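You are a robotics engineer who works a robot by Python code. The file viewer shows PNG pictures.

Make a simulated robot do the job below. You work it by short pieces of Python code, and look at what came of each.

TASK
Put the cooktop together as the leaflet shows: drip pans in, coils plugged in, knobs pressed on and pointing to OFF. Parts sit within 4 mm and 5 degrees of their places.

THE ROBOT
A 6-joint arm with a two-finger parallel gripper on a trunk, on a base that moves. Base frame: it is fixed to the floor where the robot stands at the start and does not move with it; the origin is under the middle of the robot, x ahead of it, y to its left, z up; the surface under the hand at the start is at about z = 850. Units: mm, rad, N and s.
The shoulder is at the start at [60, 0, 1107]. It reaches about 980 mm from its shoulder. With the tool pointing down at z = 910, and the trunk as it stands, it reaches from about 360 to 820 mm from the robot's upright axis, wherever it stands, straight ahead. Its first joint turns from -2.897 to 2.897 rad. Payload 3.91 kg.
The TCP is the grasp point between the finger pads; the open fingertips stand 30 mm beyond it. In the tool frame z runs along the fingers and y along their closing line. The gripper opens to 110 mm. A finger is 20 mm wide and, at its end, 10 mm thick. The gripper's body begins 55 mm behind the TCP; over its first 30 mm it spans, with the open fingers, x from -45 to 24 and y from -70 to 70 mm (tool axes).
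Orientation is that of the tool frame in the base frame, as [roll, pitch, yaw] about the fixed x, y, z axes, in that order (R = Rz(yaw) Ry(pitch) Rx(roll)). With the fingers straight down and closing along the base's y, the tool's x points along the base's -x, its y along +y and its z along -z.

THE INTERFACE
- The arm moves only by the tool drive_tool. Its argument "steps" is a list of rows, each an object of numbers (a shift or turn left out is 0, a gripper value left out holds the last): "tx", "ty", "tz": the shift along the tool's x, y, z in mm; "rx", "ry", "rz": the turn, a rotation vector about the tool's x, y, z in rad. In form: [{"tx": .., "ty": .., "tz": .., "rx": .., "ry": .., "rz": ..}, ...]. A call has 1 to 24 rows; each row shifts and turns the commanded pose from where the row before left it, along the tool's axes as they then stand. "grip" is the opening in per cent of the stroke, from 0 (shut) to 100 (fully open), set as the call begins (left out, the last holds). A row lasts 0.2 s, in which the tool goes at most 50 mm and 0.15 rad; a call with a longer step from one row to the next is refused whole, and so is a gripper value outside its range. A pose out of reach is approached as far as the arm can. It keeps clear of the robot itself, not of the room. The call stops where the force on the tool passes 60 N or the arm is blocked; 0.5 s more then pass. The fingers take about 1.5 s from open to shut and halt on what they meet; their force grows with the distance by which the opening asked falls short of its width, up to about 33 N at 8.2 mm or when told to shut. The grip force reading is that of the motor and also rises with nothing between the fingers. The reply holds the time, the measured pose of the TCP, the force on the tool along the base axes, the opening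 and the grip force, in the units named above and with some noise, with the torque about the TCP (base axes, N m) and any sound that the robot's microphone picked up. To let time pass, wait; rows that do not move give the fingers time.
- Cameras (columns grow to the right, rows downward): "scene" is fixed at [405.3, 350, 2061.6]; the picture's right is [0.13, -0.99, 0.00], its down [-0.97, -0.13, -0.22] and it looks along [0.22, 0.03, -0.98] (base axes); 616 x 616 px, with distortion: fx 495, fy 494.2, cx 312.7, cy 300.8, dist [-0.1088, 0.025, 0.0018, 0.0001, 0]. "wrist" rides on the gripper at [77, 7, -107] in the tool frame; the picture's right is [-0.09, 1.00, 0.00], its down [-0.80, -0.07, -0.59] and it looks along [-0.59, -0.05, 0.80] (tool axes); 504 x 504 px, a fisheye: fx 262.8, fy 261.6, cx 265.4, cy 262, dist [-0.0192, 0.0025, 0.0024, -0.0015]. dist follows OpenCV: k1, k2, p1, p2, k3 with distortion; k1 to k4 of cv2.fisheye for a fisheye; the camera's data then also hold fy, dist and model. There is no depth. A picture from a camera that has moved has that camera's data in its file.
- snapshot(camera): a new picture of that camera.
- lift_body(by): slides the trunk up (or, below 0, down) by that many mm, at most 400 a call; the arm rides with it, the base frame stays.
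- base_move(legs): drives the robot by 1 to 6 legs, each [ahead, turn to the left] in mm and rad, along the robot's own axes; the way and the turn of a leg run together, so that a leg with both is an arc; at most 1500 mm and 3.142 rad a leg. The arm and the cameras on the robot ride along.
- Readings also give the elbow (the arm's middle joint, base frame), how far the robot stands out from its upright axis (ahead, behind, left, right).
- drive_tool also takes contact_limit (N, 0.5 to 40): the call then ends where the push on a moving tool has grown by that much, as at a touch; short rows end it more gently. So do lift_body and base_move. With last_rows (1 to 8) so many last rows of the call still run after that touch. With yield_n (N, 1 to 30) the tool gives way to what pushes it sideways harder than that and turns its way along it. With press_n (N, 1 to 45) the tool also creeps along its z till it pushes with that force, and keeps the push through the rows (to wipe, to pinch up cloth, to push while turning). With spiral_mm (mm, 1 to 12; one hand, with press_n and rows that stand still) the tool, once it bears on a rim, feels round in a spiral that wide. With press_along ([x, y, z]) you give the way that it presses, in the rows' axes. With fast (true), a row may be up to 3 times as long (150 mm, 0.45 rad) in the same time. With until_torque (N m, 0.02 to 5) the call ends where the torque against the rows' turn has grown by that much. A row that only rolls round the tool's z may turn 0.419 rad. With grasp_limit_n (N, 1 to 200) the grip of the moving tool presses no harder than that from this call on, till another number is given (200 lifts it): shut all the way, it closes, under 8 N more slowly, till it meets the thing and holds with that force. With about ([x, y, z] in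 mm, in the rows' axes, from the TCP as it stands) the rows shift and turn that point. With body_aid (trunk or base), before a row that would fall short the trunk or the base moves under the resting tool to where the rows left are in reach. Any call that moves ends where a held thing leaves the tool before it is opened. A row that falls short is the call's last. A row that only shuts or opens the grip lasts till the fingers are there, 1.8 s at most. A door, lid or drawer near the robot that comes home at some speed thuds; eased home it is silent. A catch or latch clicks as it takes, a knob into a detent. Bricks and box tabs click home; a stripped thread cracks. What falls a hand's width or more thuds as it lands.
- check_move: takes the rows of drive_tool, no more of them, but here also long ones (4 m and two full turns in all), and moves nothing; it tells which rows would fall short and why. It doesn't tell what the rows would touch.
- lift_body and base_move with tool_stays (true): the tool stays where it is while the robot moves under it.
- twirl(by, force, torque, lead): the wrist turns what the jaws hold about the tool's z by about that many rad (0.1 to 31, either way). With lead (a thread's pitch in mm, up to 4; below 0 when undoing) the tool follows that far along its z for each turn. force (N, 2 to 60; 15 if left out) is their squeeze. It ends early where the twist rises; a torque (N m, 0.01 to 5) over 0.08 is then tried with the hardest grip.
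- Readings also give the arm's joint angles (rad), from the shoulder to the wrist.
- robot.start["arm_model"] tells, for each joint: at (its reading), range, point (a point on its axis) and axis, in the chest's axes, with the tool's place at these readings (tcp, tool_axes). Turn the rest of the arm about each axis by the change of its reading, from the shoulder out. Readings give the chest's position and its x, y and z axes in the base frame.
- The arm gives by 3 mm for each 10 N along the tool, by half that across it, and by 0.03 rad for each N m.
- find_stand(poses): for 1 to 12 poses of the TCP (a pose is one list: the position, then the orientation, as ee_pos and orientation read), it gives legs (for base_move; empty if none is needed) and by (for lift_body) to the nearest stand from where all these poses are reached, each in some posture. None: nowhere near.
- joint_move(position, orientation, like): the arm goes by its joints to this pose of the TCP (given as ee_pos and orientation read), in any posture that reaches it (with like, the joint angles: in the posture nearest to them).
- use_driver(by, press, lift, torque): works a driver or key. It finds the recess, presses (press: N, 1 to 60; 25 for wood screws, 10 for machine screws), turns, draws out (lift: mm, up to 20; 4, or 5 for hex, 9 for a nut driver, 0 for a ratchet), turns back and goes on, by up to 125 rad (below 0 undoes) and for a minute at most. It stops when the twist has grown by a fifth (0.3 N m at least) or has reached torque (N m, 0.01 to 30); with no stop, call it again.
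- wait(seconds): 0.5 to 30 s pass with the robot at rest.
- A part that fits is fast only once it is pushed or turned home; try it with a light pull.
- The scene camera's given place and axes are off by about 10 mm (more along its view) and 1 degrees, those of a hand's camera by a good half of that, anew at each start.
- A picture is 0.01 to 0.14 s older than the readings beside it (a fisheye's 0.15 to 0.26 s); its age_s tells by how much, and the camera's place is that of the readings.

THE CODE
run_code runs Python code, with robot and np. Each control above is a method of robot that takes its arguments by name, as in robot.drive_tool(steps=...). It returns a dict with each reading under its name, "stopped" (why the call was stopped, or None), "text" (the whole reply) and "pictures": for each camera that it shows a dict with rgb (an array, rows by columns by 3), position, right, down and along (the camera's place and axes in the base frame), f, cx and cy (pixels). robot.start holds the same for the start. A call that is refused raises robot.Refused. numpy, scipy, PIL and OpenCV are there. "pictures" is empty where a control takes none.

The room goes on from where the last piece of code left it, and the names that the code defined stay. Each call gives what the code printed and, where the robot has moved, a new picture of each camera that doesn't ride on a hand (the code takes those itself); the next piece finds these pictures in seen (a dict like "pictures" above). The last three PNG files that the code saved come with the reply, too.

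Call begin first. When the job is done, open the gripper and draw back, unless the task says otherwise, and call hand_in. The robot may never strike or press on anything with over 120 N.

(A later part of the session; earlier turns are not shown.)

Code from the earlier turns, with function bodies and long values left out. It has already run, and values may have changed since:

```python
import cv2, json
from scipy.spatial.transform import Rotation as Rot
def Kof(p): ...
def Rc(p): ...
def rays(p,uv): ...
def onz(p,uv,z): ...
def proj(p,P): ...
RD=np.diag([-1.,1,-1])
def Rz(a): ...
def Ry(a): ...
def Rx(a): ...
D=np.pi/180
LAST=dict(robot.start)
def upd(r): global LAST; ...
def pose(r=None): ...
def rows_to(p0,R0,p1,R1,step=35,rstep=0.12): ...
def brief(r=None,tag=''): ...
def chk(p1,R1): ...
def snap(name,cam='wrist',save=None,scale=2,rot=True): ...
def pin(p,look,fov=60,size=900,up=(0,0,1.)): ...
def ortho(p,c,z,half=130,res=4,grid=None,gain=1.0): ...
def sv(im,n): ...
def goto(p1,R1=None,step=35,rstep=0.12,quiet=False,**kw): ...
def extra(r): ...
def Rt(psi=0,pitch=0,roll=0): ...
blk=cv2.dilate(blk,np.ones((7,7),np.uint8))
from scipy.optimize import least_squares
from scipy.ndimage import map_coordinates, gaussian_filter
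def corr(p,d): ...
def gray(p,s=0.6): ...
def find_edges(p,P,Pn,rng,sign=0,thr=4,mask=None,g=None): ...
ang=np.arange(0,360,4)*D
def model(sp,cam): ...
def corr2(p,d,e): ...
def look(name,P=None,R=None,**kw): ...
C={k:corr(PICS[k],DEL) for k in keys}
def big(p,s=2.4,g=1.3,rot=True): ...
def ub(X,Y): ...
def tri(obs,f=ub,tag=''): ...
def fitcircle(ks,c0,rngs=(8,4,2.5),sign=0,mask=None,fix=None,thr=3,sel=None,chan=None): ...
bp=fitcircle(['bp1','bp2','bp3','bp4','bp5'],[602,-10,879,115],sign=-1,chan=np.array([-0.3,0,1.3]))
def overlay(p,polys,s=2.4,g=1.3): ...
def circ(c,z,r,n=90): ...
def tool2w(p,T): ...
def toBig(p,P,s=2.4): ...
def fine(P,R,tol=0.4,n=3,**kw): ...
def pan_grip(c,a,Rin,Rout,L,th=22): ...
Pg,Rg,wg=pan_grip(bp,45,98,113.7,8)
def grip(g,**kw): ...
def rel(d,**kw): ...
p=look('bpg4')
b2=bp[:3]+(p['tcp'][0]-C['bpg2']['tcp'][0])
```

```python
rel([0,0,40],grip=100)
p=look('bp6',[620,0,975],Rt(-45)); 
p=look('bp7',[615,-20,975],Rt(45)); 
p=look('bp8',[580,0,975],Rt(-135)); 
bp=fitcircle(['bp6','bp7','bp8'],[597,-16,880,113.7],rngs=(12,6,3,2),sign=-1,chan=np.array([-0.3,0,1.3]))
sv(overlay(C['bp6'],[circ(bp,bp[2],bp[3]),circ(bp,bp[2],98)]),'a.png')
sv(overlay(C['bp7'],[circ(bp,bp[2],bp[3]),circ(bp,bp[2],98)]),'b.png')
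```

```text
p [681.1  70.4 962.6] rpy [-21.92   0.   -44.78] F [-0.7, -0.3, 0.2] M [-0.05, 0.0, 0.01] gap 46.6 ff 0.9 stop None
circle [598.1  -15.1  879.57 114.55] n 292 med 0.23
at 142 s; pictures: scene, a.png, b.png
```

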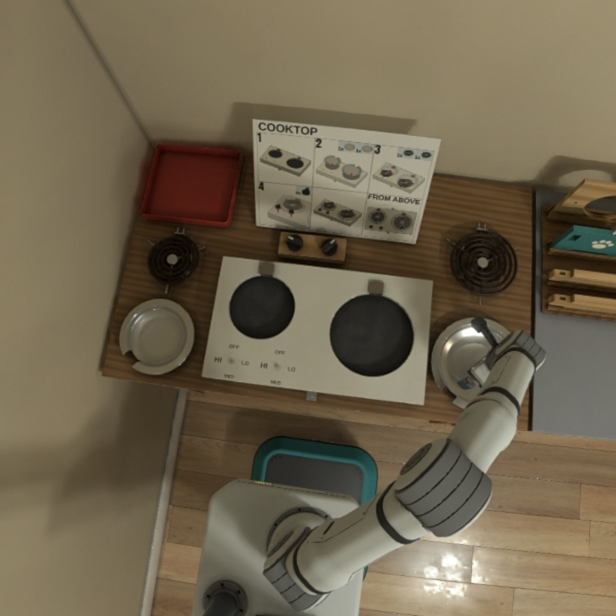

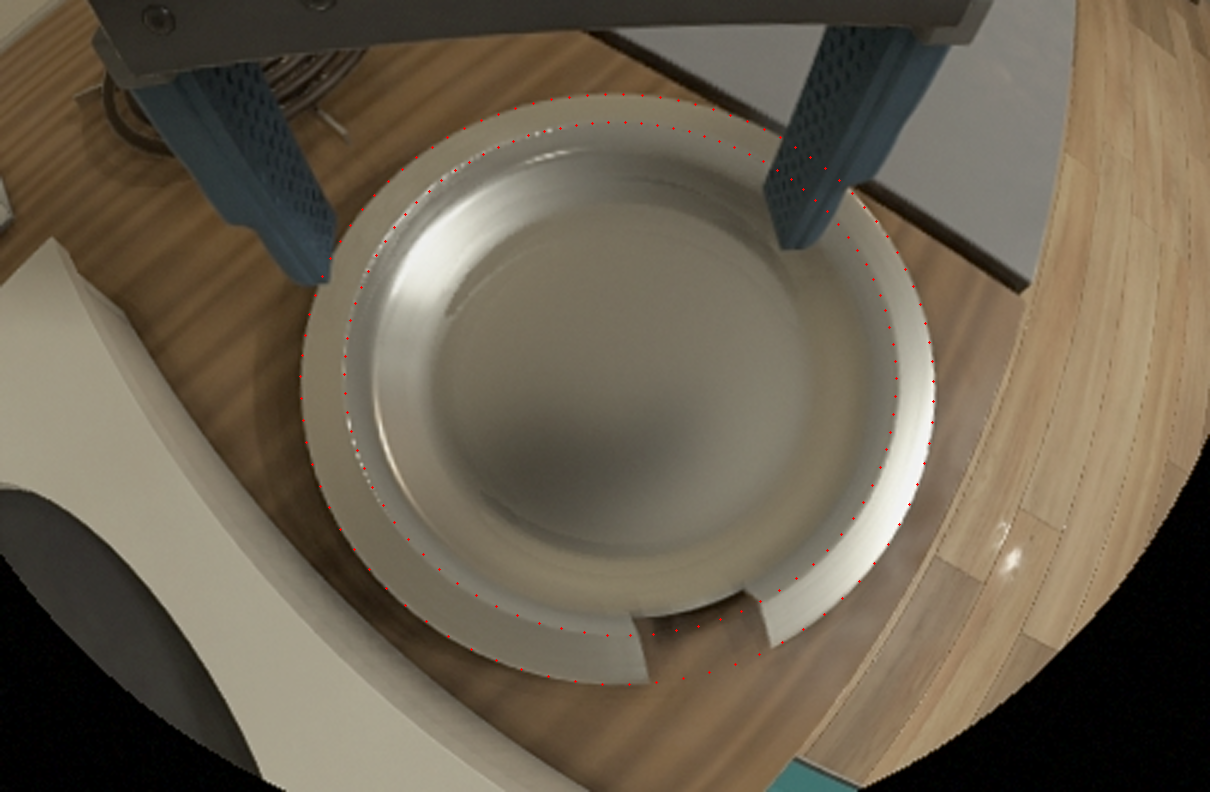

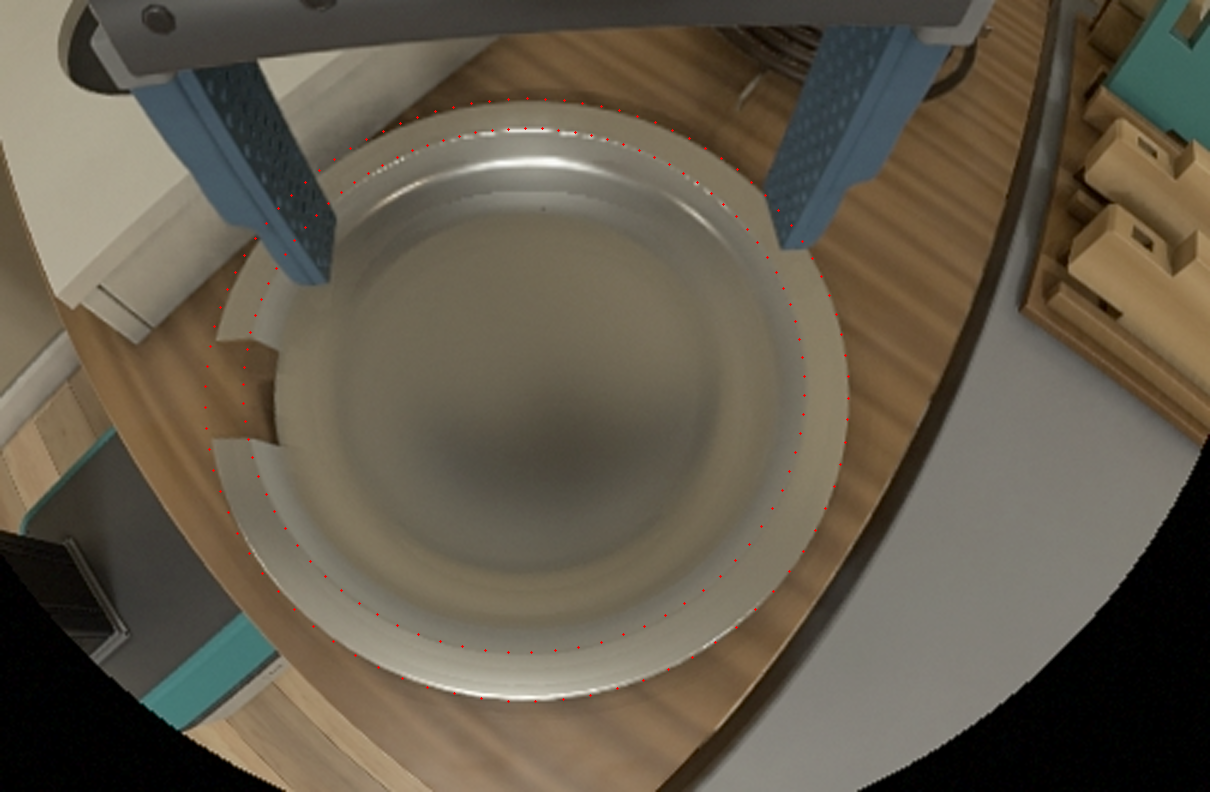

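```python
def er(a): return np.array([np.cos(a*D),np.sin(a*D),0.])
a=40; Rv=Rt(a-90)
def rimpt(c,a,r,d): return np.array([c[0],c[1],c[2]-d+30])+r*er(a)
goto(rimpt(bp,a,106,-30),Rv,grip=32)
for d,rr in ((1.5,106.5),(3,106),(6,105.5),(10,104.5),(14,103)):
    fine(rimpt(bp,a,rr+0.8,d),Rv,n=2,step=8)
    grip(0,grasp_limit_n=3)
    print('depth',bp[2]+30-pose()[0][2],'r',(pose()[0]-bp[:3])@er(a),'gap',LAST['finger_gap'])
    p=look('pr%d'%d)
    grip(36)
sv(np.vstack([np.hstack([big(C[k],4)[250:700,750:1150] for k in ks]) for ks in (('pr1','pr3','pr6'),('pr10','pr14','pr14'))]),'a.png')
```

```text
p [679.5  52.5 939.2] rpy [ -0.15   0.17 -49.77] F [-0.3, -1.0, -0.5] M [-0.03, -0.01, 0.0] gap 34.9 ff 0.1 stop None
fine p [679.2  53.3 908.6] rpy [  0.32  -0.06 -49.88] F [-0.7, 0.5, -1.0] M [-0.01, -0.05, -0.01] gap 34.9 ff 0.0 stop None
  >> mean force: [-0.18, -0.02, -0.12]
grip p [679.6  53.6 908.3] rpy [  0.26  -0.06 -49.88] F [0.3, -0.3, -0.1] M [-0.04, 0.0, -0.01] gap 17.5 ff 3.2 stop None
depth 1.273271310644759 r 106.58982018967814 gap 17.5
  >> mean force: [-0.05, 0.5, 0.17]
grip p [679.   53.4 908.8] rpy [  0.26  -0.06 -49.88] F [-0.7, 0.0, 0.5] M [0.0, 0.02, -0.04] gap 39.5 ff 0.1 stop None
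fine p [681.   55.9 908.4] rpy [  0.26   0.06 -49.94] F [-0.2, -0.5, -0.1] M [0.01, -0.01, -0.02] gap 39.5 ff 0.1 stop None
  >> mean force: [-0.33, -0.36, 0.01]
grip p [681.3  55.5 908.3] rpy [  0.09   0.   -50.17] F [0.7, -0.5, 0.0] M [-0.04, 0.01, 0.02] gap 17.4 ff 3.4 stop None
depth 1.273271310644759 r 109.11339220138477 gap 17.4
  >> mean force: [-0.24, -0.18, 0.13]
grip p [681.2  55.6 908.3] rpy [  0.09   0.06 -50.17] F [0.5, 0.0, -0.1] M [-0.01, 0.02, 0.0] gap 39.4 ff 0.1 stop None
fine p [681.1  53.  904.5] rpy [ -0.03   0.06 -49.65] F [0.7, 0.1, -0.1] M [0.03, 0.01, 0.01] gap 39.4 ff 0.0 stop None
  >> mean force: [0.09, -0.21, 0.11]
grip p [681.5  52.8 904.9] rpy [ -0.03   0.06 -49.65] F [-0.8, -0.1, 0.4] M [-0.01, 0.04, -0.04] gap 18.9 ff 2.5 stop None
depth 4.673271310644736 r 107.53107454385494 gap 18.9
  >> mean force: [0.05, -0.22, -0.26]
grip p [681.7  52.8 904.7] rpy [ -0.03   0.06 -49.65] F [0.6, -0.5, -0.4] M [-0.01, 0.03, -0.05] gap 39.7 ff 0.1 stop None
fine p [678.5  54.  900.7] rpy [  0.38  -0.11 -50.17] F [0.1, -0.1, -0.2] M [-0.01, -0.03, -0.02] gap 39.7 ff 0.0 stop None
  >> mean force: [-0.25, -0.04, 0.19]
grip p [678.4  53.6 900.5] rpy [  0.38  -0.06 -50.28] F [0.1, -0.5, 0.4] M [-0.02, 0.02, -0.02] gap 20.5 ff 3.1 stop None
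depth 9.073271310644714 r 105.67056685793533 gap 20.5
  >> mean force: [-0.04, -0.22, 0.28]
grip p [678.4  53.6 900.5] rpy [  0.09  -0.11 -50.  ] F [0.2, -0.5, 0.3] M [0.0, 0.02, -0.03] gap 39.4 ff 0.1 stop None
fine p [677.9  52.  896.2] rpy [  0.09  -0.11 -50.  ] F [-0.4, 0.1, -0.1] M [0.0, 0.04, 0.03] gap 39.4 ff 0.1 stop None
  >> mean force: [0.04, 0.0, 0.42]
grip p [676.5  52.6 897. ] rpy [ -0.15  -0.06 -49.88] F [0.4, 0.6, 1.2] M [-0.04, 0.05, -0.03] gap 21.4 ff 3.4 stop None
depth 12.573271310644714 r 103.57229480632274 gap 21.4
  >> mean force: [0.09, 0.34, 0.62]
grip p [676.6  52.6 896.7] rpy [ -0.15  -0.06 -49.88] F [-0.6, -0.1, -0.1] M [-0.01, -0.01, 0.0] gap 39.2 ff 0.0 stop None
at 179 s; pictures: scene, a.png
```

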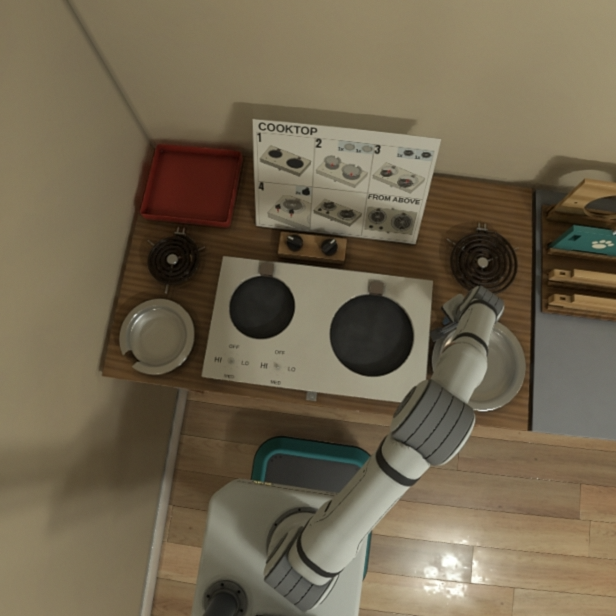

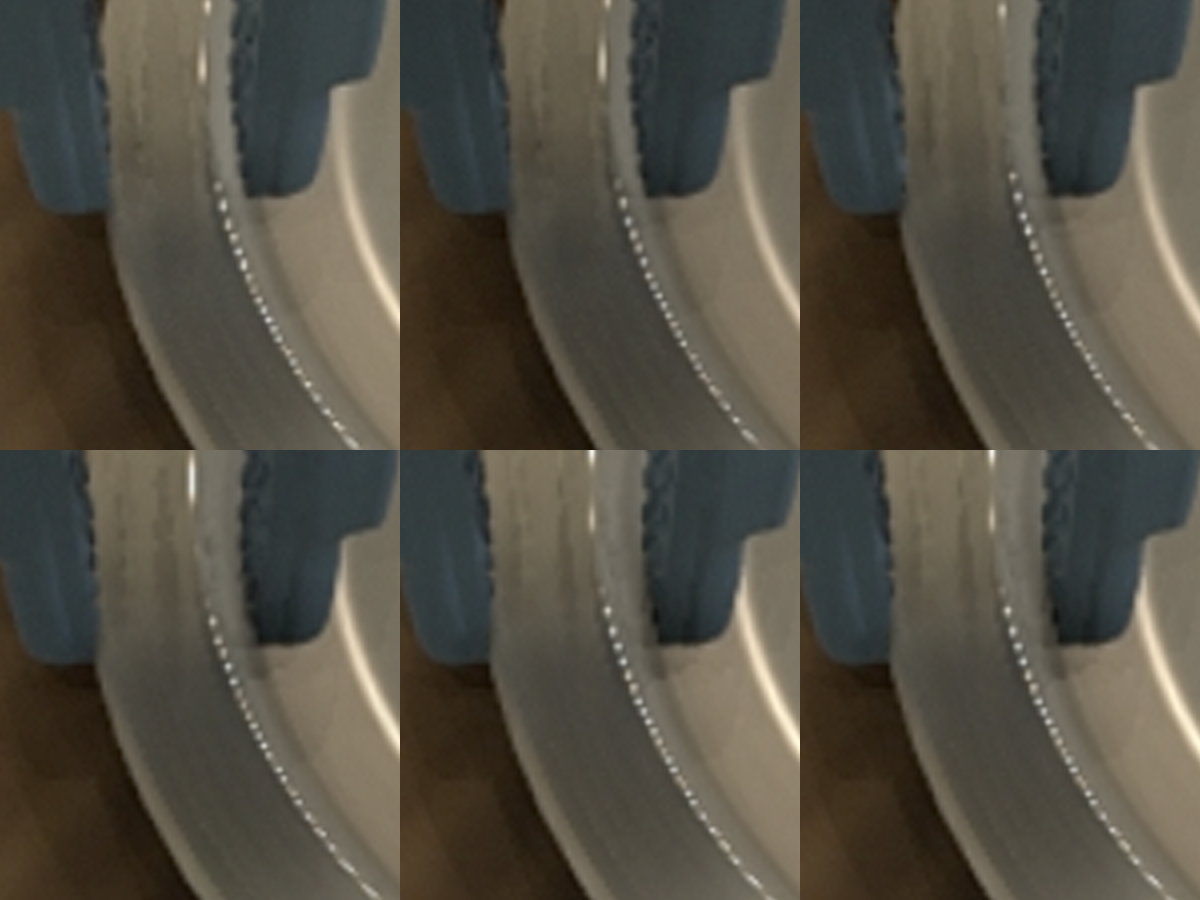

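```python
def basis(n):
    n=n/np.linalg.norm(n); e1=np.array([1.,0,0])-n*n[0]; e1/=np.linalg.norm(e1); return e1,np.cross(n,e1),n
def circ3(x,R,n=120):
    e1,e2,nn=basis(np.array([x[3],x[4],1.])); a=np.arange(n)*2*np.pi/n
    u=np.cos(a)[:,None]*e1+np.sin(a)[:,None]*e2
    return x[:3]+R*u,u
MASKC=np.ones((504,504),np.uint8); MASKC[blk>0]=0
cv2.fillPoly(MASKC,[np.array([(0,504),(50,470),(58,430),(78,365),(95,318),(205,312),(235,236),(250,210),(300,210),(315,230),(345,302),(452,294),(480,345),(504,390),(504,504)])],0)
def fitpan(p,x0,R,rngs=(6,3,2),mask=MASKC,sign=0,chan=np.array([-0.3,0,1.3])):
    x=np.array(x0,float); g=gaussian_filter(p['rgb'].astype(float)@chan,0.7)
    for rng in rngs:
        P,u=circ3(x,R); ok,X,nn=find_edges(p,P,P+u,rng,sign,3,mask,g)
        f=least_squares(lambda x:((proj(p,circ3(x,R)[0])-X)*nn).sum(1)[ok],x,loss='cauchy',f_scale=0.6,x_scale=[1,1,1,.01,.01]); x=f.x
    return x,np.median(np.abs(f.fun)),ok.sum()
p=look('pr_end'); x,m,n=fitpan(p,[*bp[:3],0,0],114.3,sign=-1); print(x[:3],x[3:]/D,m,n)
bp[:2]=x[:2]
rel([0,0,25],quiet=True)
a=40
Pg,Rg,wg=pan_grip(bp,a,97.5,114.5,12,th=20)
goto(Pg-25*Rg[:,2],Rg,grip=28)
fine(Pg+0.8*Rg[:,1],Rg,n=2,step=6)
grip(0,grasp_limit_n=200)
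p=look('t0'); x,m,n=fitpan(p,x,114.3,sign=-1); print('pan',x[:3],x[3:]/D,m,n)
for i in range(3):
    z0=pose()[0][2]
    upd(robot.drive_tool(steps=rows_to(*pose(),pose()[0]+[0,0,3],pose()[1],1.5)))
    upd(robot.wait(seconds=1.5)); brief(); print(extra(LAST))
    p=look('t%d'%(i+1)); x,m,n=fitpan(p,x,114.3,sign=-1); print('pan',x[:3],x[3:]/D,m,n)
sv(np.hstack([big(C['t%d'%k],4)[100:700,780:1110] for k in range(4)]),'a.png')
sv(overlay(p,[circ3(x,114.3)[0]]),'b.png')
```

```text
[601.74 -15.6  875.4 ] [1.3  0.75] 0.2222603804891638 58
 p [692.7  59.9 918.4] rpy [-19.86  -0.11 -50.  ] F [-0.5, -0.2, 0.1] M [-0.01, -0.01, -0.01] gap 32.1 ff 0.1 stop None
fine p [687.3  55.4 893.3] rpy [-19.97   0.17 -50.  ] F [0.0, 0.3, -1.6] M [0.03, -0.02, 0.01] gap 30.5 ff 0.1 stop None
  >> mean force: [-0.11, -0.12, 0.18]
grip p [688.2  56.6 893.6] rpy [-20.14   0.06 -50.  ] F [-0.5, -0.6, 0.2] M [-0.03, 0.05, -0.03] gap 16.7 ff 33.1 stop None
pan [604.22 -15.71 877.03] [ 1.62 -0.21] 0.24028378517590465 56
 p [686.5  55.6 898. ] rpy [-19.8    0.23 -50.11] F [-1.0, 0.7, -0.3] M [0.05, -0.03, -0.01] gap 16.6 ff 33.0 stop None
mean force: [-0.03, -0.05, -1.16]
pan [603.51 -15.73 876.82] [ 0.87 -0.38] 0.24762454387549448 58
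 p [688.8  55.1 899.5] rpy [-19.86   0.   -50.  ] F [0.2, -0.2, -0.4] M [0.07, -0.08, -0.04] gap 16.4 ff 32.6 stop None
mean force: [-0.07, -0.05, -0.71]
pan [603.94 -17.5  874.83] [ 0.5  -0.34] 0.3773327794027452 64
 p [687.4  56.6 900.9] rpy [-19.86   0.   -50.  ] F [-0.5, -0.1, 0.0] M [0.06, -0.06, 0.01] gap 16.4 ff 33.0 stop None
mean force: [-0.13, 0.01, -1.18]
pan [602.1  -16.84 875.9 ] [-0.24 -1.14] 0.23928116449772682 58
at 194 s; pictures: scene, a.png, b.png
```

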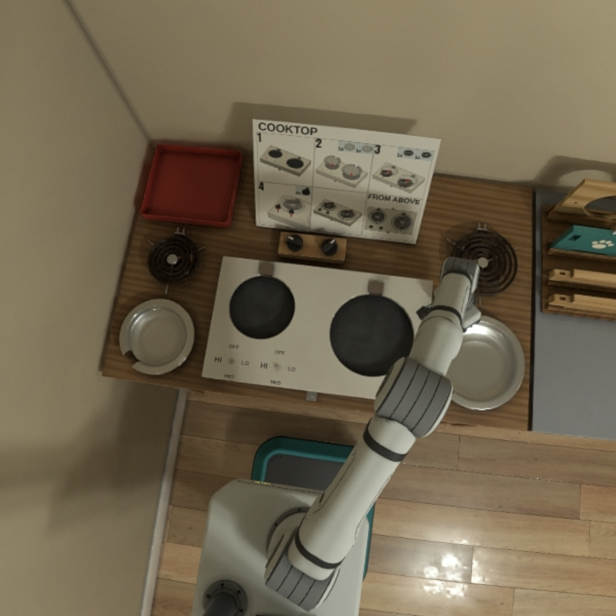

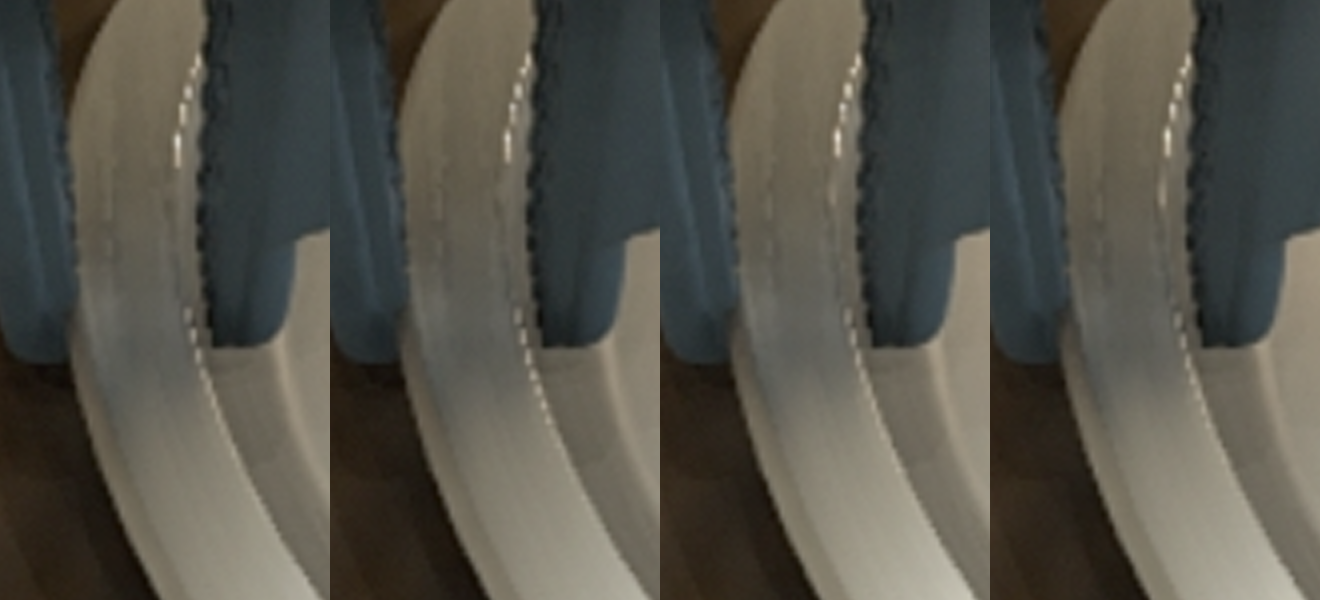

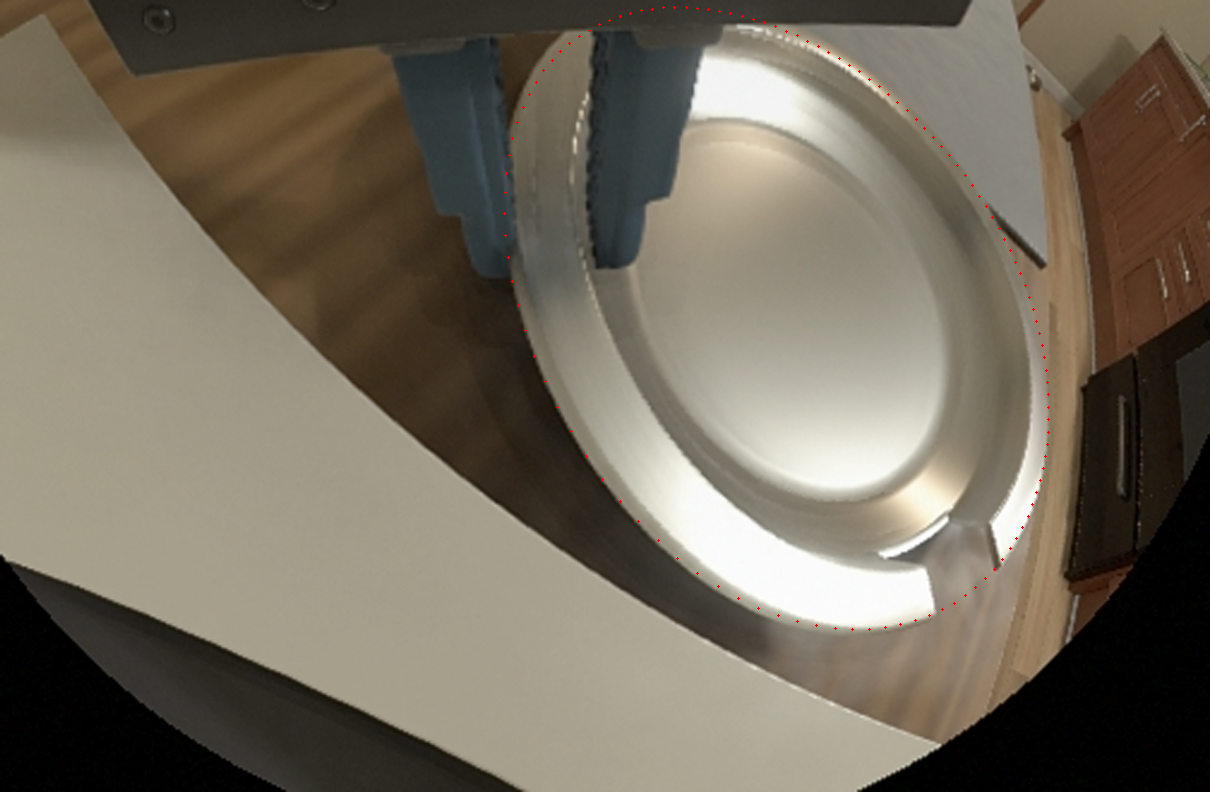

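```python
def meanFM(n=4):
    F=[];M=[]
    for i in range(n):
        r=upd(robot.wait(seconds=0.5)); F.append(r.get('mean force',r['force'])); M.append(r['moment'])
    return np.mean(F,0),np.mean(M,0)
for i in range(3):
    upd(robot.drive_tool(steps=rows_to(*pose(),pose()[0]+[0,0,3],pose()[1],1.5)))
    F,M=meanFM(); brief(); print(F,M*1000)
    p=look('t%d'%(i+4)); x,m,n=fitpan(p,x,114.3,sign=-1); print('pan',x[:3],x[3:]/D,m,n)
    if LAST['finger_gap']<12: break
sv(np.hstack([big(C['t%d'%k],4)[100:700,780:1110] for k in range(3,i+5)]),'a.png')
sv(overlay(p,[circ3(x,114.3)[0]]),'b.png')
```

```text
p [688.9  55.5 904.2] rpy [-20.03   0.11 -50.05] F [0.1, -0.6, -0.7] M [-0.01, -0.02, 0.01] gap 16.3 ff 33.4 stop None
[-0.23  0.13 -0.52] [ 17.5 -12.5 -10. ]
pan [602.67 -17.23 876.96] [-1.05 -1.4 ] 0.26896151386138667 62
 p [689.2  54.4 907.9] rpy [-19.92   0.   -49.94] F [0.2, 0.0, -1.2] M [0.01, -0.04, -0.01] gap 16.2 ff 32.4 stop None
[-0.24 -0.09 -0.78] [  5.  -20.   -7.5]
pan [602.34 -16.34 878.78] [-1.79 -2.04] 0.25784441997114826 64
 p [686.9  55.2 911.9] rpy [-20.03   0.06 -50.11] F [-0.7, -0.3, -0.6] M [0.03, 0.0, -0.04] gap 16.1 ff 32.8 stop None
[ 0.17  0.1  -0.47] [ -2.5 -12.5 -10. ]
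pan [601.31 -15.98 878.83] [-2.54 -2.83] 0.2529943647752193 63
at 204 s; pictures: scene, a.png, b.png
```

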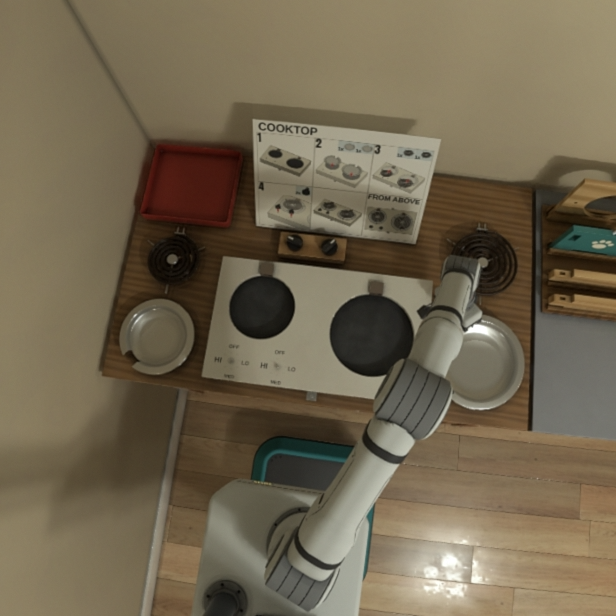

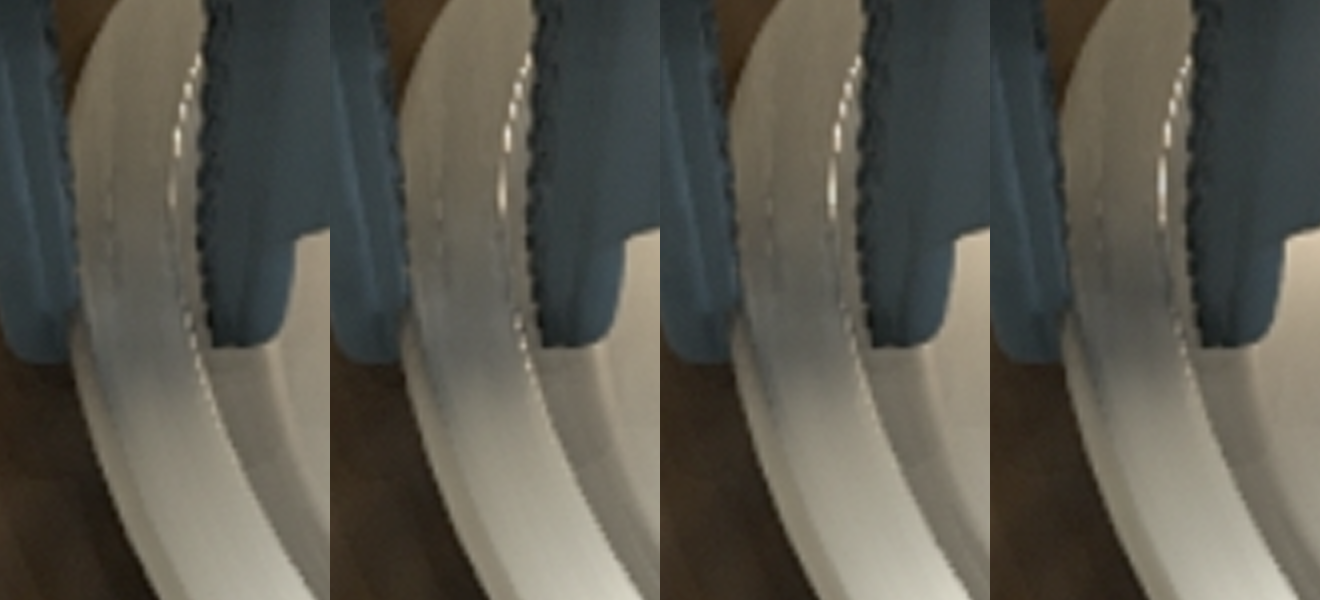

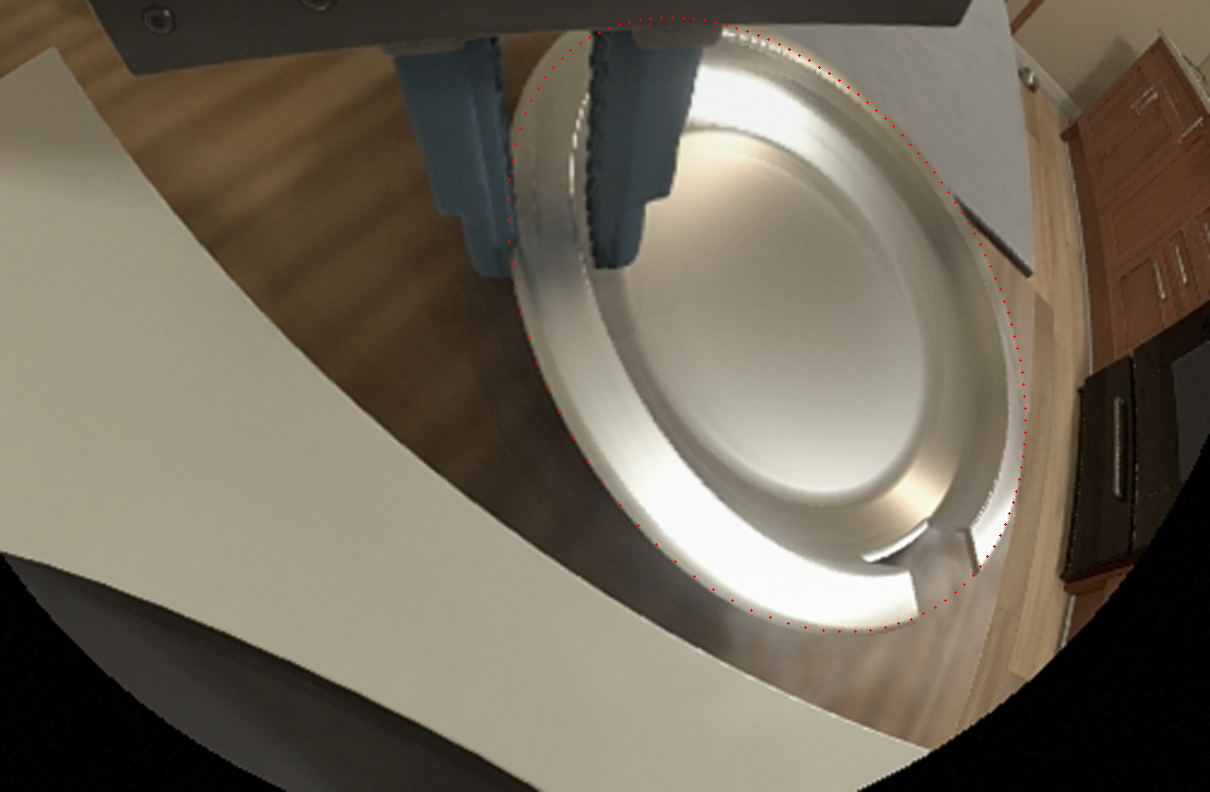

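```python
z=pose()[0][2]
rel([0,0,895.5-z],step=2)
grip(30)
goto(pose()[0]-50*pose()[1][:,2],quiet=True)
goto([620,60,1050],Rt(-20),quiet=True)
Rs=Rt(-90,-80)
goto([560,200,1250],Rt(-90,-30),quiet=True)
goto([560,120,1330],Rs,grip=14); upd(robot.wait(seconds=1)); print(LAST['joint angles'])
p=snap('side',cam='scene')
c,R=pose()
uv=proj(p,[c-60*R[:,2]])[0].astype(int); print(uv)
sv(cv2.resize(p['rgb'][uv[1]-90:uv[1]+90,uv[0]-90:uv[0]+90],None,fx=6,fy=6,interpolation=cv2.INTER_CUBIC),'a.png')
q=C['touch']; c0,R0=q['tcp']
for X,Y in ((132,76),(968,24),(85,0),(470,213),(449,211),(407,55),(478,262),(525,274)):
    d=R0.T@rays(q,[ub(X,Y)])[0]; o=R0.T@(q['position']-c0)
    print((X,Y),o+d*(24-o[0])/d[0],o+d*(10-o[0])/d[0])
```

```text
p [688.5  55.2 896. ] rpy [-20.6    0.06 -49.94] F [0.3, 0.8, 3.1] M [-0.18, 0.25, -0.02] gap 16.3 ff 33.3 stop None
  >> mean force: [0.05, 0.22, 1.07]
grip p [688.2  55.6 894.3] rpy [-19.97   0.17 -50.11] F [0.5, 0.3, 0.7] M [0.02, -0.06, -0.01] gap 33.4 ff 0.0 stop None
 p [ 561.1  119.4 1328.4] rpy [ -0.26 -79.81 -89.76] F [-0.5, -0.4, 0.6] M [-0.01, 0.05, -0.02] gap 15.5 ff 0.0 stop None
[0.049, 0.07, 0.0, 1.983, -1.436, 1.438, 2.037]
[440 320]
(132, 76) [ 24.    54.24 -57.94] [ 10.    67.77 -45.76]
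(968, 24) [ 24.   -56.97 -58.14] [ 10.   -72.6  -46.01]
(85, 0) [ 24.    54.57 -71.11] [ 10.    68.18 -62.38]
(470, 213) [ 24.    13.35 -21.3 ] [10.   16.16  0.49]
(449, 211) [ 24.    16.55 -22.27] [10.   20.19 -0.73]
(407, 55) [ 24.    16.54 -55.69] [ 10.    20.18 -42.91]
(478, 262) [24.   14.08 -4.82] [10.   17.07 21.29]
(525, 274) [24.    5.97  1.18] [10.    6.85 28.87]
at 216 s; pictures: scene, a.png
```

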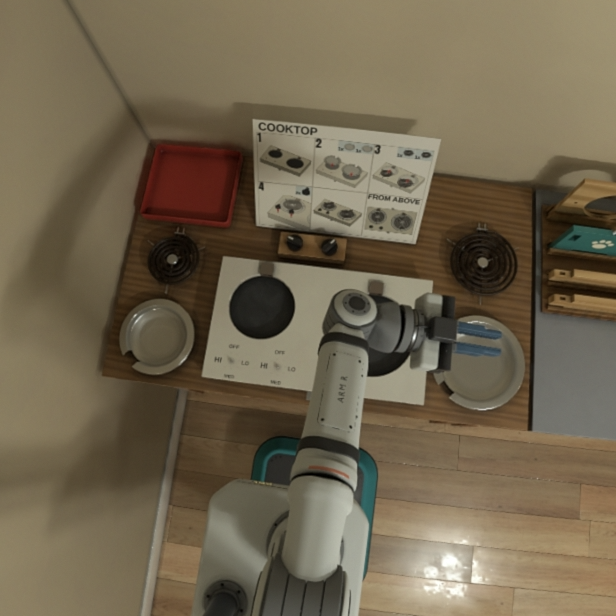

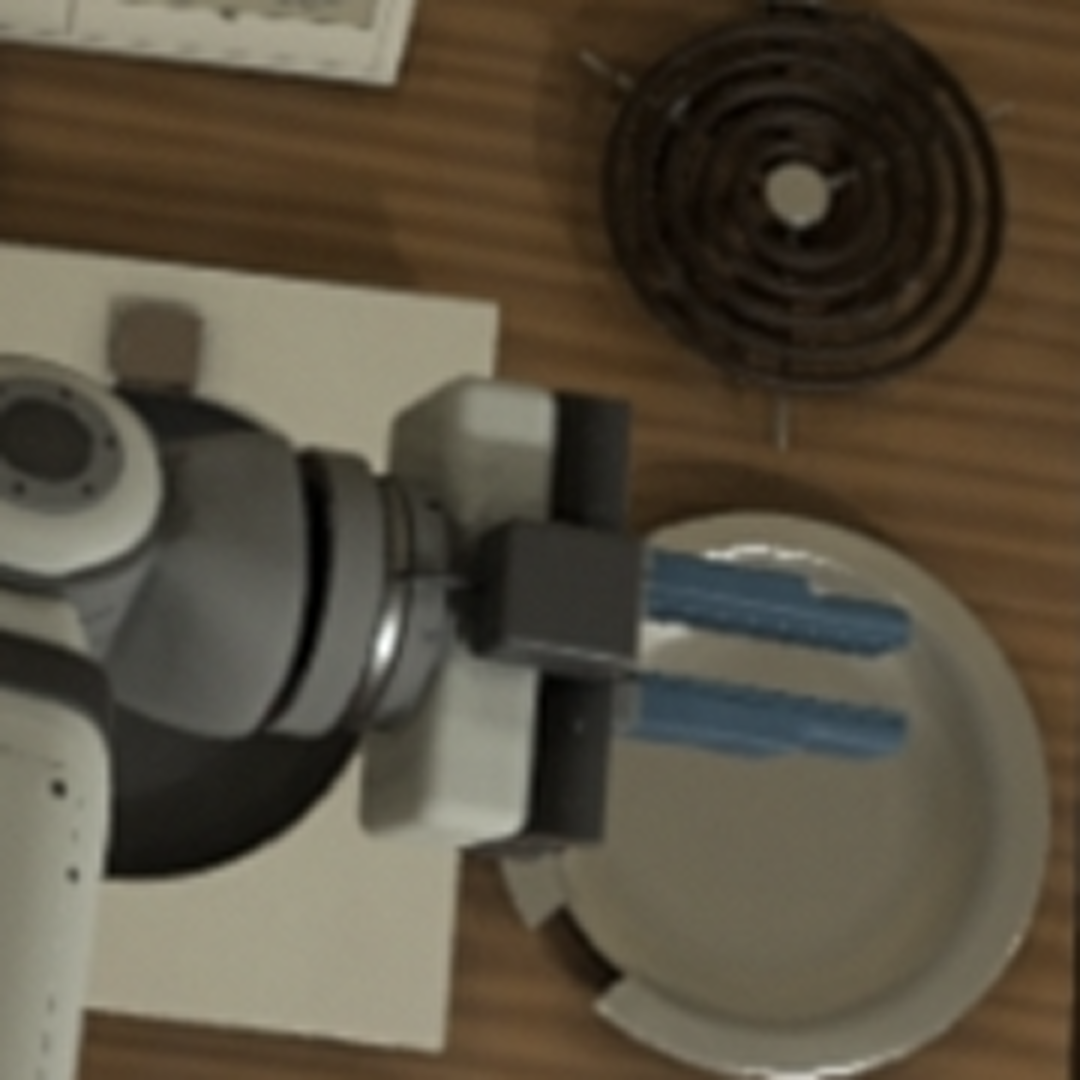

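```python
goto([560,200,1250],Rt(-90,-30),quiet=True,grip=100)
goto([650,249,1060],Rt(0,0),quiet=True); print(LAST['joint angles'])
look('sb1',[735,255,955],Rt(0,-25)); brief()
look('sb2',[730,240,955],Rt(-35,-10)); brief()
look('sb3',[730,262,955],Rt(40,-10)); brief()
goto([700,400,1000],Rt(0,-10),quiet=True)
look('ss1',[745,528,957],Rt(0,-25)); brief()
look('ss2',[740,513,960],Rt(-35,-10)); brief()
look('ss3',[740,535,960],Rt(40,-10)); brief()
def pinc(p,look,fov,size):
    a=np.array(look,float)-p['position']; a/=np.linalg.norm(a); rt=np.cross(a,(0,0,1.)); rt/=np.linalg.norm(rt); return a,rt,np.cross(a,rt),size/2/np.tan(fov*D/2)
def gam(im,g=1.5): return (255*(im/255.)**(1/g)).astype(np.uint8)
sv(gam(np.vstack([np.hstack([pin(C[k],L,26,440) for k in ks]) for ks,L in ((('sb1','sb2','sb3'),[738,249,912]),(('ss1','ss2','ss3'),[750,522,912]))])),'a.png')
```

```text
[0.183, 0.4, 0.0, 1.824, -0.005, 0.92, -0.185]
 p [736.4 256.7 955.9] rpy [  0.32 -24.87   0.03] F [0.4, 0.0, -0.6] M [0.01, 0.01, -0.03] gap 109.6 ff 0.0 stop None
 p [729.1 240.1 953.4] rpy [ -0.15 -10.37 -35.16] F [-0.5, 0.4, 0.5] M [-0.02, -0.04, -0.01] gap 109.6 ff 0.1 stop None
 p [731.2 261.7 956.2] rpy [  0.03 -10.03  40.2 ] F [0.2, -1.0, 0.2] M [-0.03, -0.01, -0.01] gap 109.6 ff 0.0 stop None
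 p [746.9 527.9 956. ] rpy [  0.38 -25.15  -0.09] F [0.0, 0.3, 0.9] M [0.0, 0.02, 0.0] gap 109.6 ff 0.1 stop None
 p [739.4 513.3 961.8] rpy [ -0.09  -9.8  -34.93] F [0.0, 0.7, -0.8] M [0.01, -0.01, -0.01] gap 109.6 ff 0.1 stop None
 p [739.6 533.8 959.6] rpy [-0.09 -9.91 39.97] F [0.4, 0.6, -0.2] M [0.0, 0.03, 0.01] gap 109.6 ff 0.1 stop None
at 237 s; pictures: scene, a.png
```

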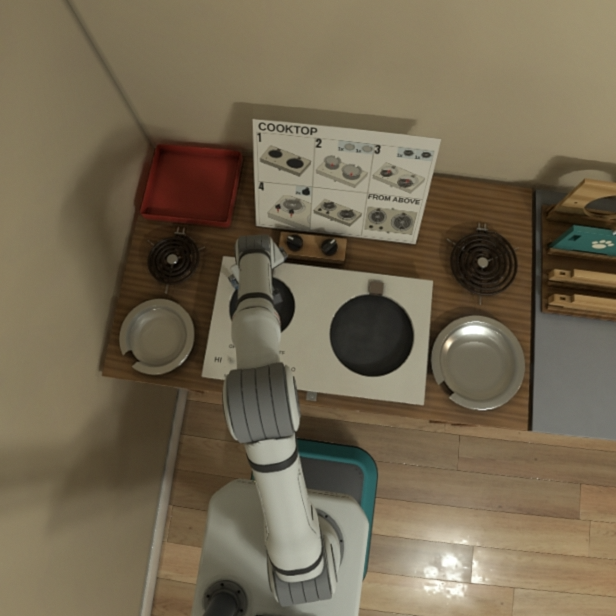

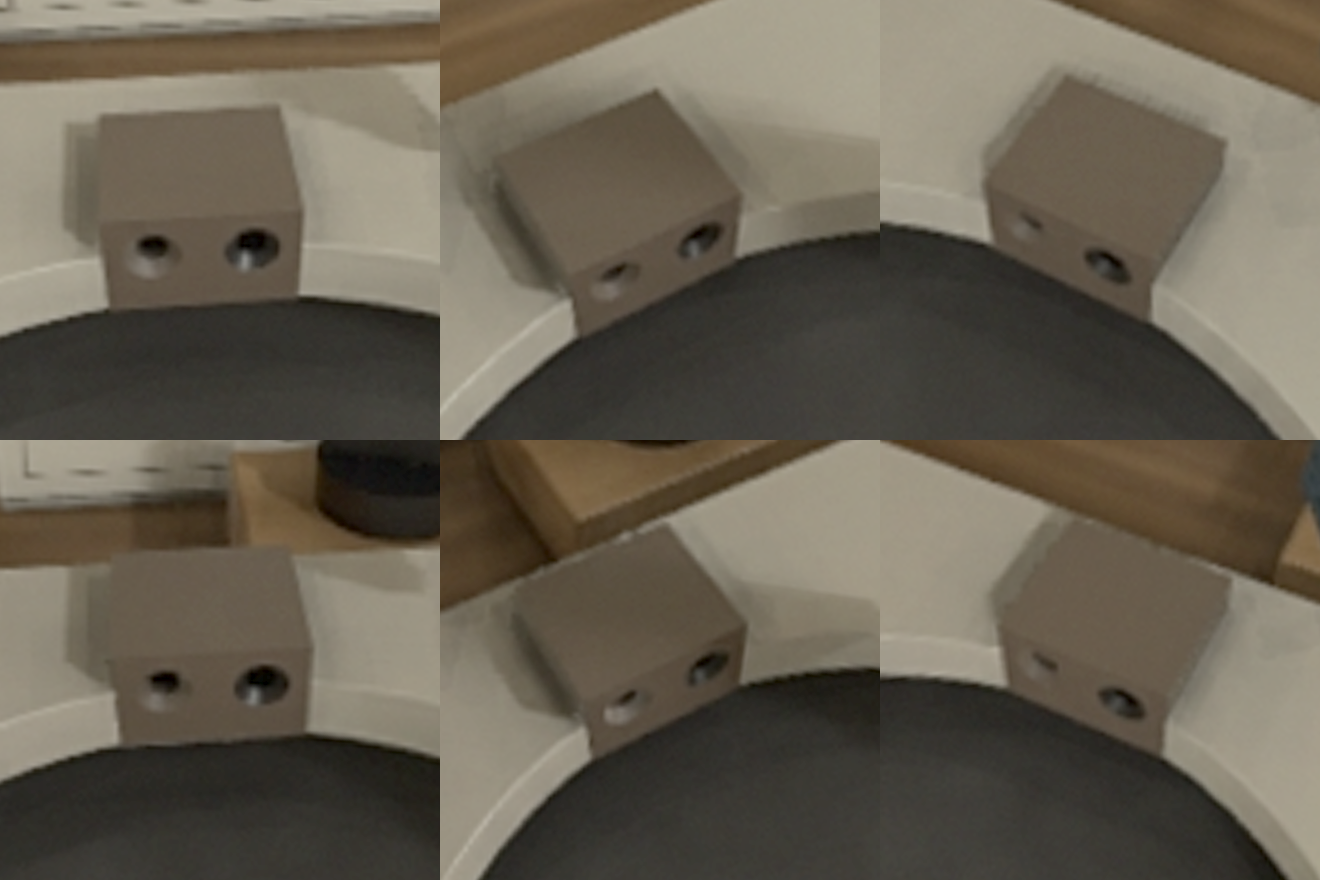

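```python
def trip(obs,L,fov=26,size=440,tag=''):
    A=np.zeros((3,3));b=np.zeros(3);Ls=[]
    for k,(X,Y) in obs.items():
        p=C[k]; a,rt,dn,f=pinc(p,L,fov,size); d=a*f+(X%size-size/2+.5)*rt+(Y%size-size/2+.5)*dn; d/=np.linalg.norm(d)
        M=np.eye(3)-np.outer(d,d); A+=M; b+=M@p['position']; Ls.append((M,p['position']))
    X=np.linalg.solve(A,b); print(tag,X,'res',np.array([np.linalg.norm(M@(X-o)) for M,o in Ls])); return X
L=[738,249,912]
for t,o in dict(holeR=((252,248),(700,240),(1108,265)),holeL=((152,254),(616,277),(1024,225)),topFL=((101,223),(567,279),(986,184)),topFR=((303,209),(742,193),(1157,265)),topBL=((100,116),(497,158),(1066,75)),topBR=((279,105),(658,89),(1226,142)),botL=((110,310),(580,338),(995,243)),botR=((298,296),(735,258),(1149,321))).items():
    trip(dict(zip(('sb1','sb2','sb3'),o)),L,tag='big '+t)
L=[750,522,912]
for t,o in dict(holeR=((262,684),(708,666),(1122,703)),holeL=((164,689),(626,705),(1040,664)),topFL=((110,659),(580,706),(1001,624)),topFR=((314,647),(747,622),(1171,700)),topBR=((291,546),(667,522),(1232,579)),botL=((121,746),(593,760),(1008,687)),botR=((307,734),(741,684),(1161,757))).items():
    trip(dict(zip(('ss1','ss2','ss3'),o)),L,tag='small '+t)
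AM=robot.start['arm_model']; JI=[0,1,3,4,5,6]
Q0=np.array(AM['at'])[JI]; QR=np.array(AM['range'])[JI]; AP=np.array(AM['point'])[JI]; AA=np.array(AM['axis'])[JI]; AA/=np.linalg.norm(AA,axis=1,keepdims=True)
def fk(q,chest,hd=0,allp=False):
    R=np.eye(3);t=np.zeros(3);pts=[]
    for i in range(6):
        pts.append(R@AP[i]+t)
        Ri=Rot.from_rotvec(AA[i]*(q[i]-Q0[i])).as_matrix(); t=R@(AP[i]-Ri@AP[i])+t; R=R@Ri
    H=Rz(hd)
    if allp: return np.array(pts)@H.T+chest
    return H@(R@np.array(AM['tcp'])+t)+chest,H@R@RD
def ik(P,R,q0,chest,hd=0):
    def r(q):
        p,Rr=fk(q,chest,hd); return np.r_[p-P,200*Rot.from_matrix(Rr.T@R).as_rotvec()]
    f=least_squares(r,q0,method='lm'); return f.x,np.linalg.norm(f.fun)
def curq(): return np.array(LAST['joint angles'])[JI]
def curchest(): return np.array(LAST['chest position'],float),LAST['robot x, y, heading'][2]
def simpath(ws,chest=None,hd=None,q=None,verbose=True):
    if chest is None: chest,hd=curchest()
    if q is None: q=curq()
    p0,R0=fk(q,chest,hd)
    for P,R in ws:
        rv=Rot.from_matrix(R0.T@R).as_rotvec(); n=int(max(2,np.linalg.norm(rv)/0.1,np.linalg.norm(P-p0)/30)); mg=9;me=0;m5=9
        for i in range(1,n+1):
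            q,e=ik(p0+(P-p0)*i/n,R0@Rot.from_rotvec(rv*i/n).as_matrix(),q,chest,hd); me=max(me,e)
            mg=min(mg,np.min(np.minimum(q-QR[:,0],QR[:,1]-q))); m5=min(m5,abs(q[4]))
        if verbose: print(np.array(P),'q',q,'margin %.2f sing %.2f err %.1f'%(mg,m5,me),'wrist',fk(q,chest,hd,True)[4].round())
        p0,R0=np.array(P,float),R
    return q
print(fk(curq(),*curchest())[0],pose()[0])
```

```text
big holeR [732.26 244.17 909.94] res [0.49 0.26 0.44]
big holeL [731.98 260.42 910.58] res [0.24 0.3  0.48]
big topFL [732.8  268.32 916.32] res [0.93 0.72 0.54]
big topFR [732.95 235.75 916.65] res [0.96 0.22 1.02]
big topBL [759.63 268.36 917.9 ] res [0.43 0.36 0.18]
big topBR [760.13 236.39 917.73] res [0.58 0.29 0.49]
big botL [732.25 268.16 897.8 ] res [0.23 0.36 0.15]
big botR [732.63 235.89 897.58] res [0.41 0.2  0.53]
small holeR [744.83 515.03 910.77] res [0.38 0.39 0.37]
small holeL [745.35 531.42 910.41] res [0.08 0.1  0.03]
small topFL [746.16 539.64 916.34] res [0.43 0.38 0.3 ]
small topFR [745.69 506.63 917.24] res [0.51 0.43 0.73]
small topBR [772.99 507.14 917.96] res [0.05 0.3  0.28]
small botL [745.09 539.08 897.78] res [0.36 0.27 0.13]
small botR [744.97 506.84 898.24] res [0.35 0.58 0.37]
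[740.2  534.35 959.24] [739.6 533.8 959.6]
at 237 s; pictures: none, as the robot has not moved
```

```python
def fitwell(ks,c0,mask=None):
    c=np.array(c0,float); u=np.stack([np.cos(ang),np.sin(ang),0*ang],1)
    def mod(c,cam):
        P=np.array([c[0],c[1],910.7])+c[2]*u; cf=((cam-P)*-u).sum(1); P[:,2]-=(cf>0)*12.7
        return P,((cf<0)|(cf>40))&(np.abs(np.sin(ang/2))>0.15)
    for rng in (6,3,2):
        obs={}
        for k in ks:
            P,v=mod(c,C[k]['position']); ok,X,nn=find_edges(C[k],P,P+u,rng,1,6,mask); obs[k]=(ok&v,X,nn)
        f=least_squares(lambda x:np.concatenate([((proj(C[k],mod(x,C[k]['position'])[0])-X)*nn).sum(1)[ok] for k,(ok,X,nn) in obs.items()]),c,loss='cauchy',f_scale=.6); c=f.x
    print(ks,c,len(f.fun),np.median(np.abs(f.fun)).round(2)); return c
for k in ('cal0','cal1','cal2','sb1','sb2','sb3'): fitwell([k],[632,249,103])
for k in ('cal6','cal4','ss1','ss2','ss3'): fitwell([k],[665.6,522,81.2])
goto([700,600,1000],Rt(20,0),quiet=True)
look('sc1',[755,765,955],Rt(0,0)); brief()
look('sc2',[760,755,950],Rt(90,0)); brief()
look('sc3',[765,760,950],Rt(150,0)); brief()
look('sp1',[570,750,965],Rt(90,0)); brief()
look('sp2',[570,765,965],Rt(0,0)); brief()
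look('sp3',[560,760,965],Rt(-50,0)); brief()
sv(big(C['sc2']),'a.png'); sv(big(C['sp1']),'b.png'); sv(big(C['sp2']),'c.png')
```

```text
['cal0'] [631.18 249.29 102.83] 54 0.42
['cal1'] [631.62 249.84 102.78] 55 0.31
['cal2'] [630.65 251.97 103.14] 61 0.46
['sb1'] [632.55 251.85 101.64] 35 0.02
['sb2'] [632.52 252.05 101.32] 42 0.01
['sb3'] [630.36 248.64 104.46] 34 0.27
['cal6'] [665.45 522.42  81.43] 52 0.0
['cal4'] [665.01 523.21  81.24] 54 0.02
['ss1'] [665.3  523.15  81.66] 45 0.02
['ss2'] [665.88 522.41  81.37] 52 0.02
['ss3'] [664.96 522.51  81.51] 50 0.01
 p [753.2 765.6 955.8] rpy [-0.09  0.23  0.03] F [0.1, 0.1, -0.5] M [0.0, -0.01, 0.01] gap 109.6 ff 0.1 stop None
 p [759.8 754.8 949.6] rpy [-0.09  0.11 89.99] F [0.3, -0.4, 0.2] M [0.0, -0.02, 0.01] gap 109.6 ff 0.0 stop None
 p [764.6 759.2 950.4] rpy [ -0.32  -0.11 150.49] F [-0.1, 0.0, -0.5] M [-0.01, -0.01, 0.03] gap 109.6 ff 0.0 stop None
 p [571.4 750.9 965.4] rpy [-0.03  0.   89.82] F [0.1, -0.2, -0.3] M [-0.01, -0.02, -0.04] gap 109.6 ff 0.0 stop None
 p [569.  764.6 965.4] rpy [-0.38  0.    0.09] F [-0.8, -0.1, -0.5] M [0.0, -0.01, 0.02] gap 109.6 ff 0.1 stop None
 p [560.4 760.5 964.5] rpy [ -0.09   0.17 -50.34] F [-0.4, -0.1, -0.6] M [0.02, 0.02, -0.01] gap 109.6 ff 0.1 stop None
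at 255 s; pictures: scene, a.png, b.png, c.png
```

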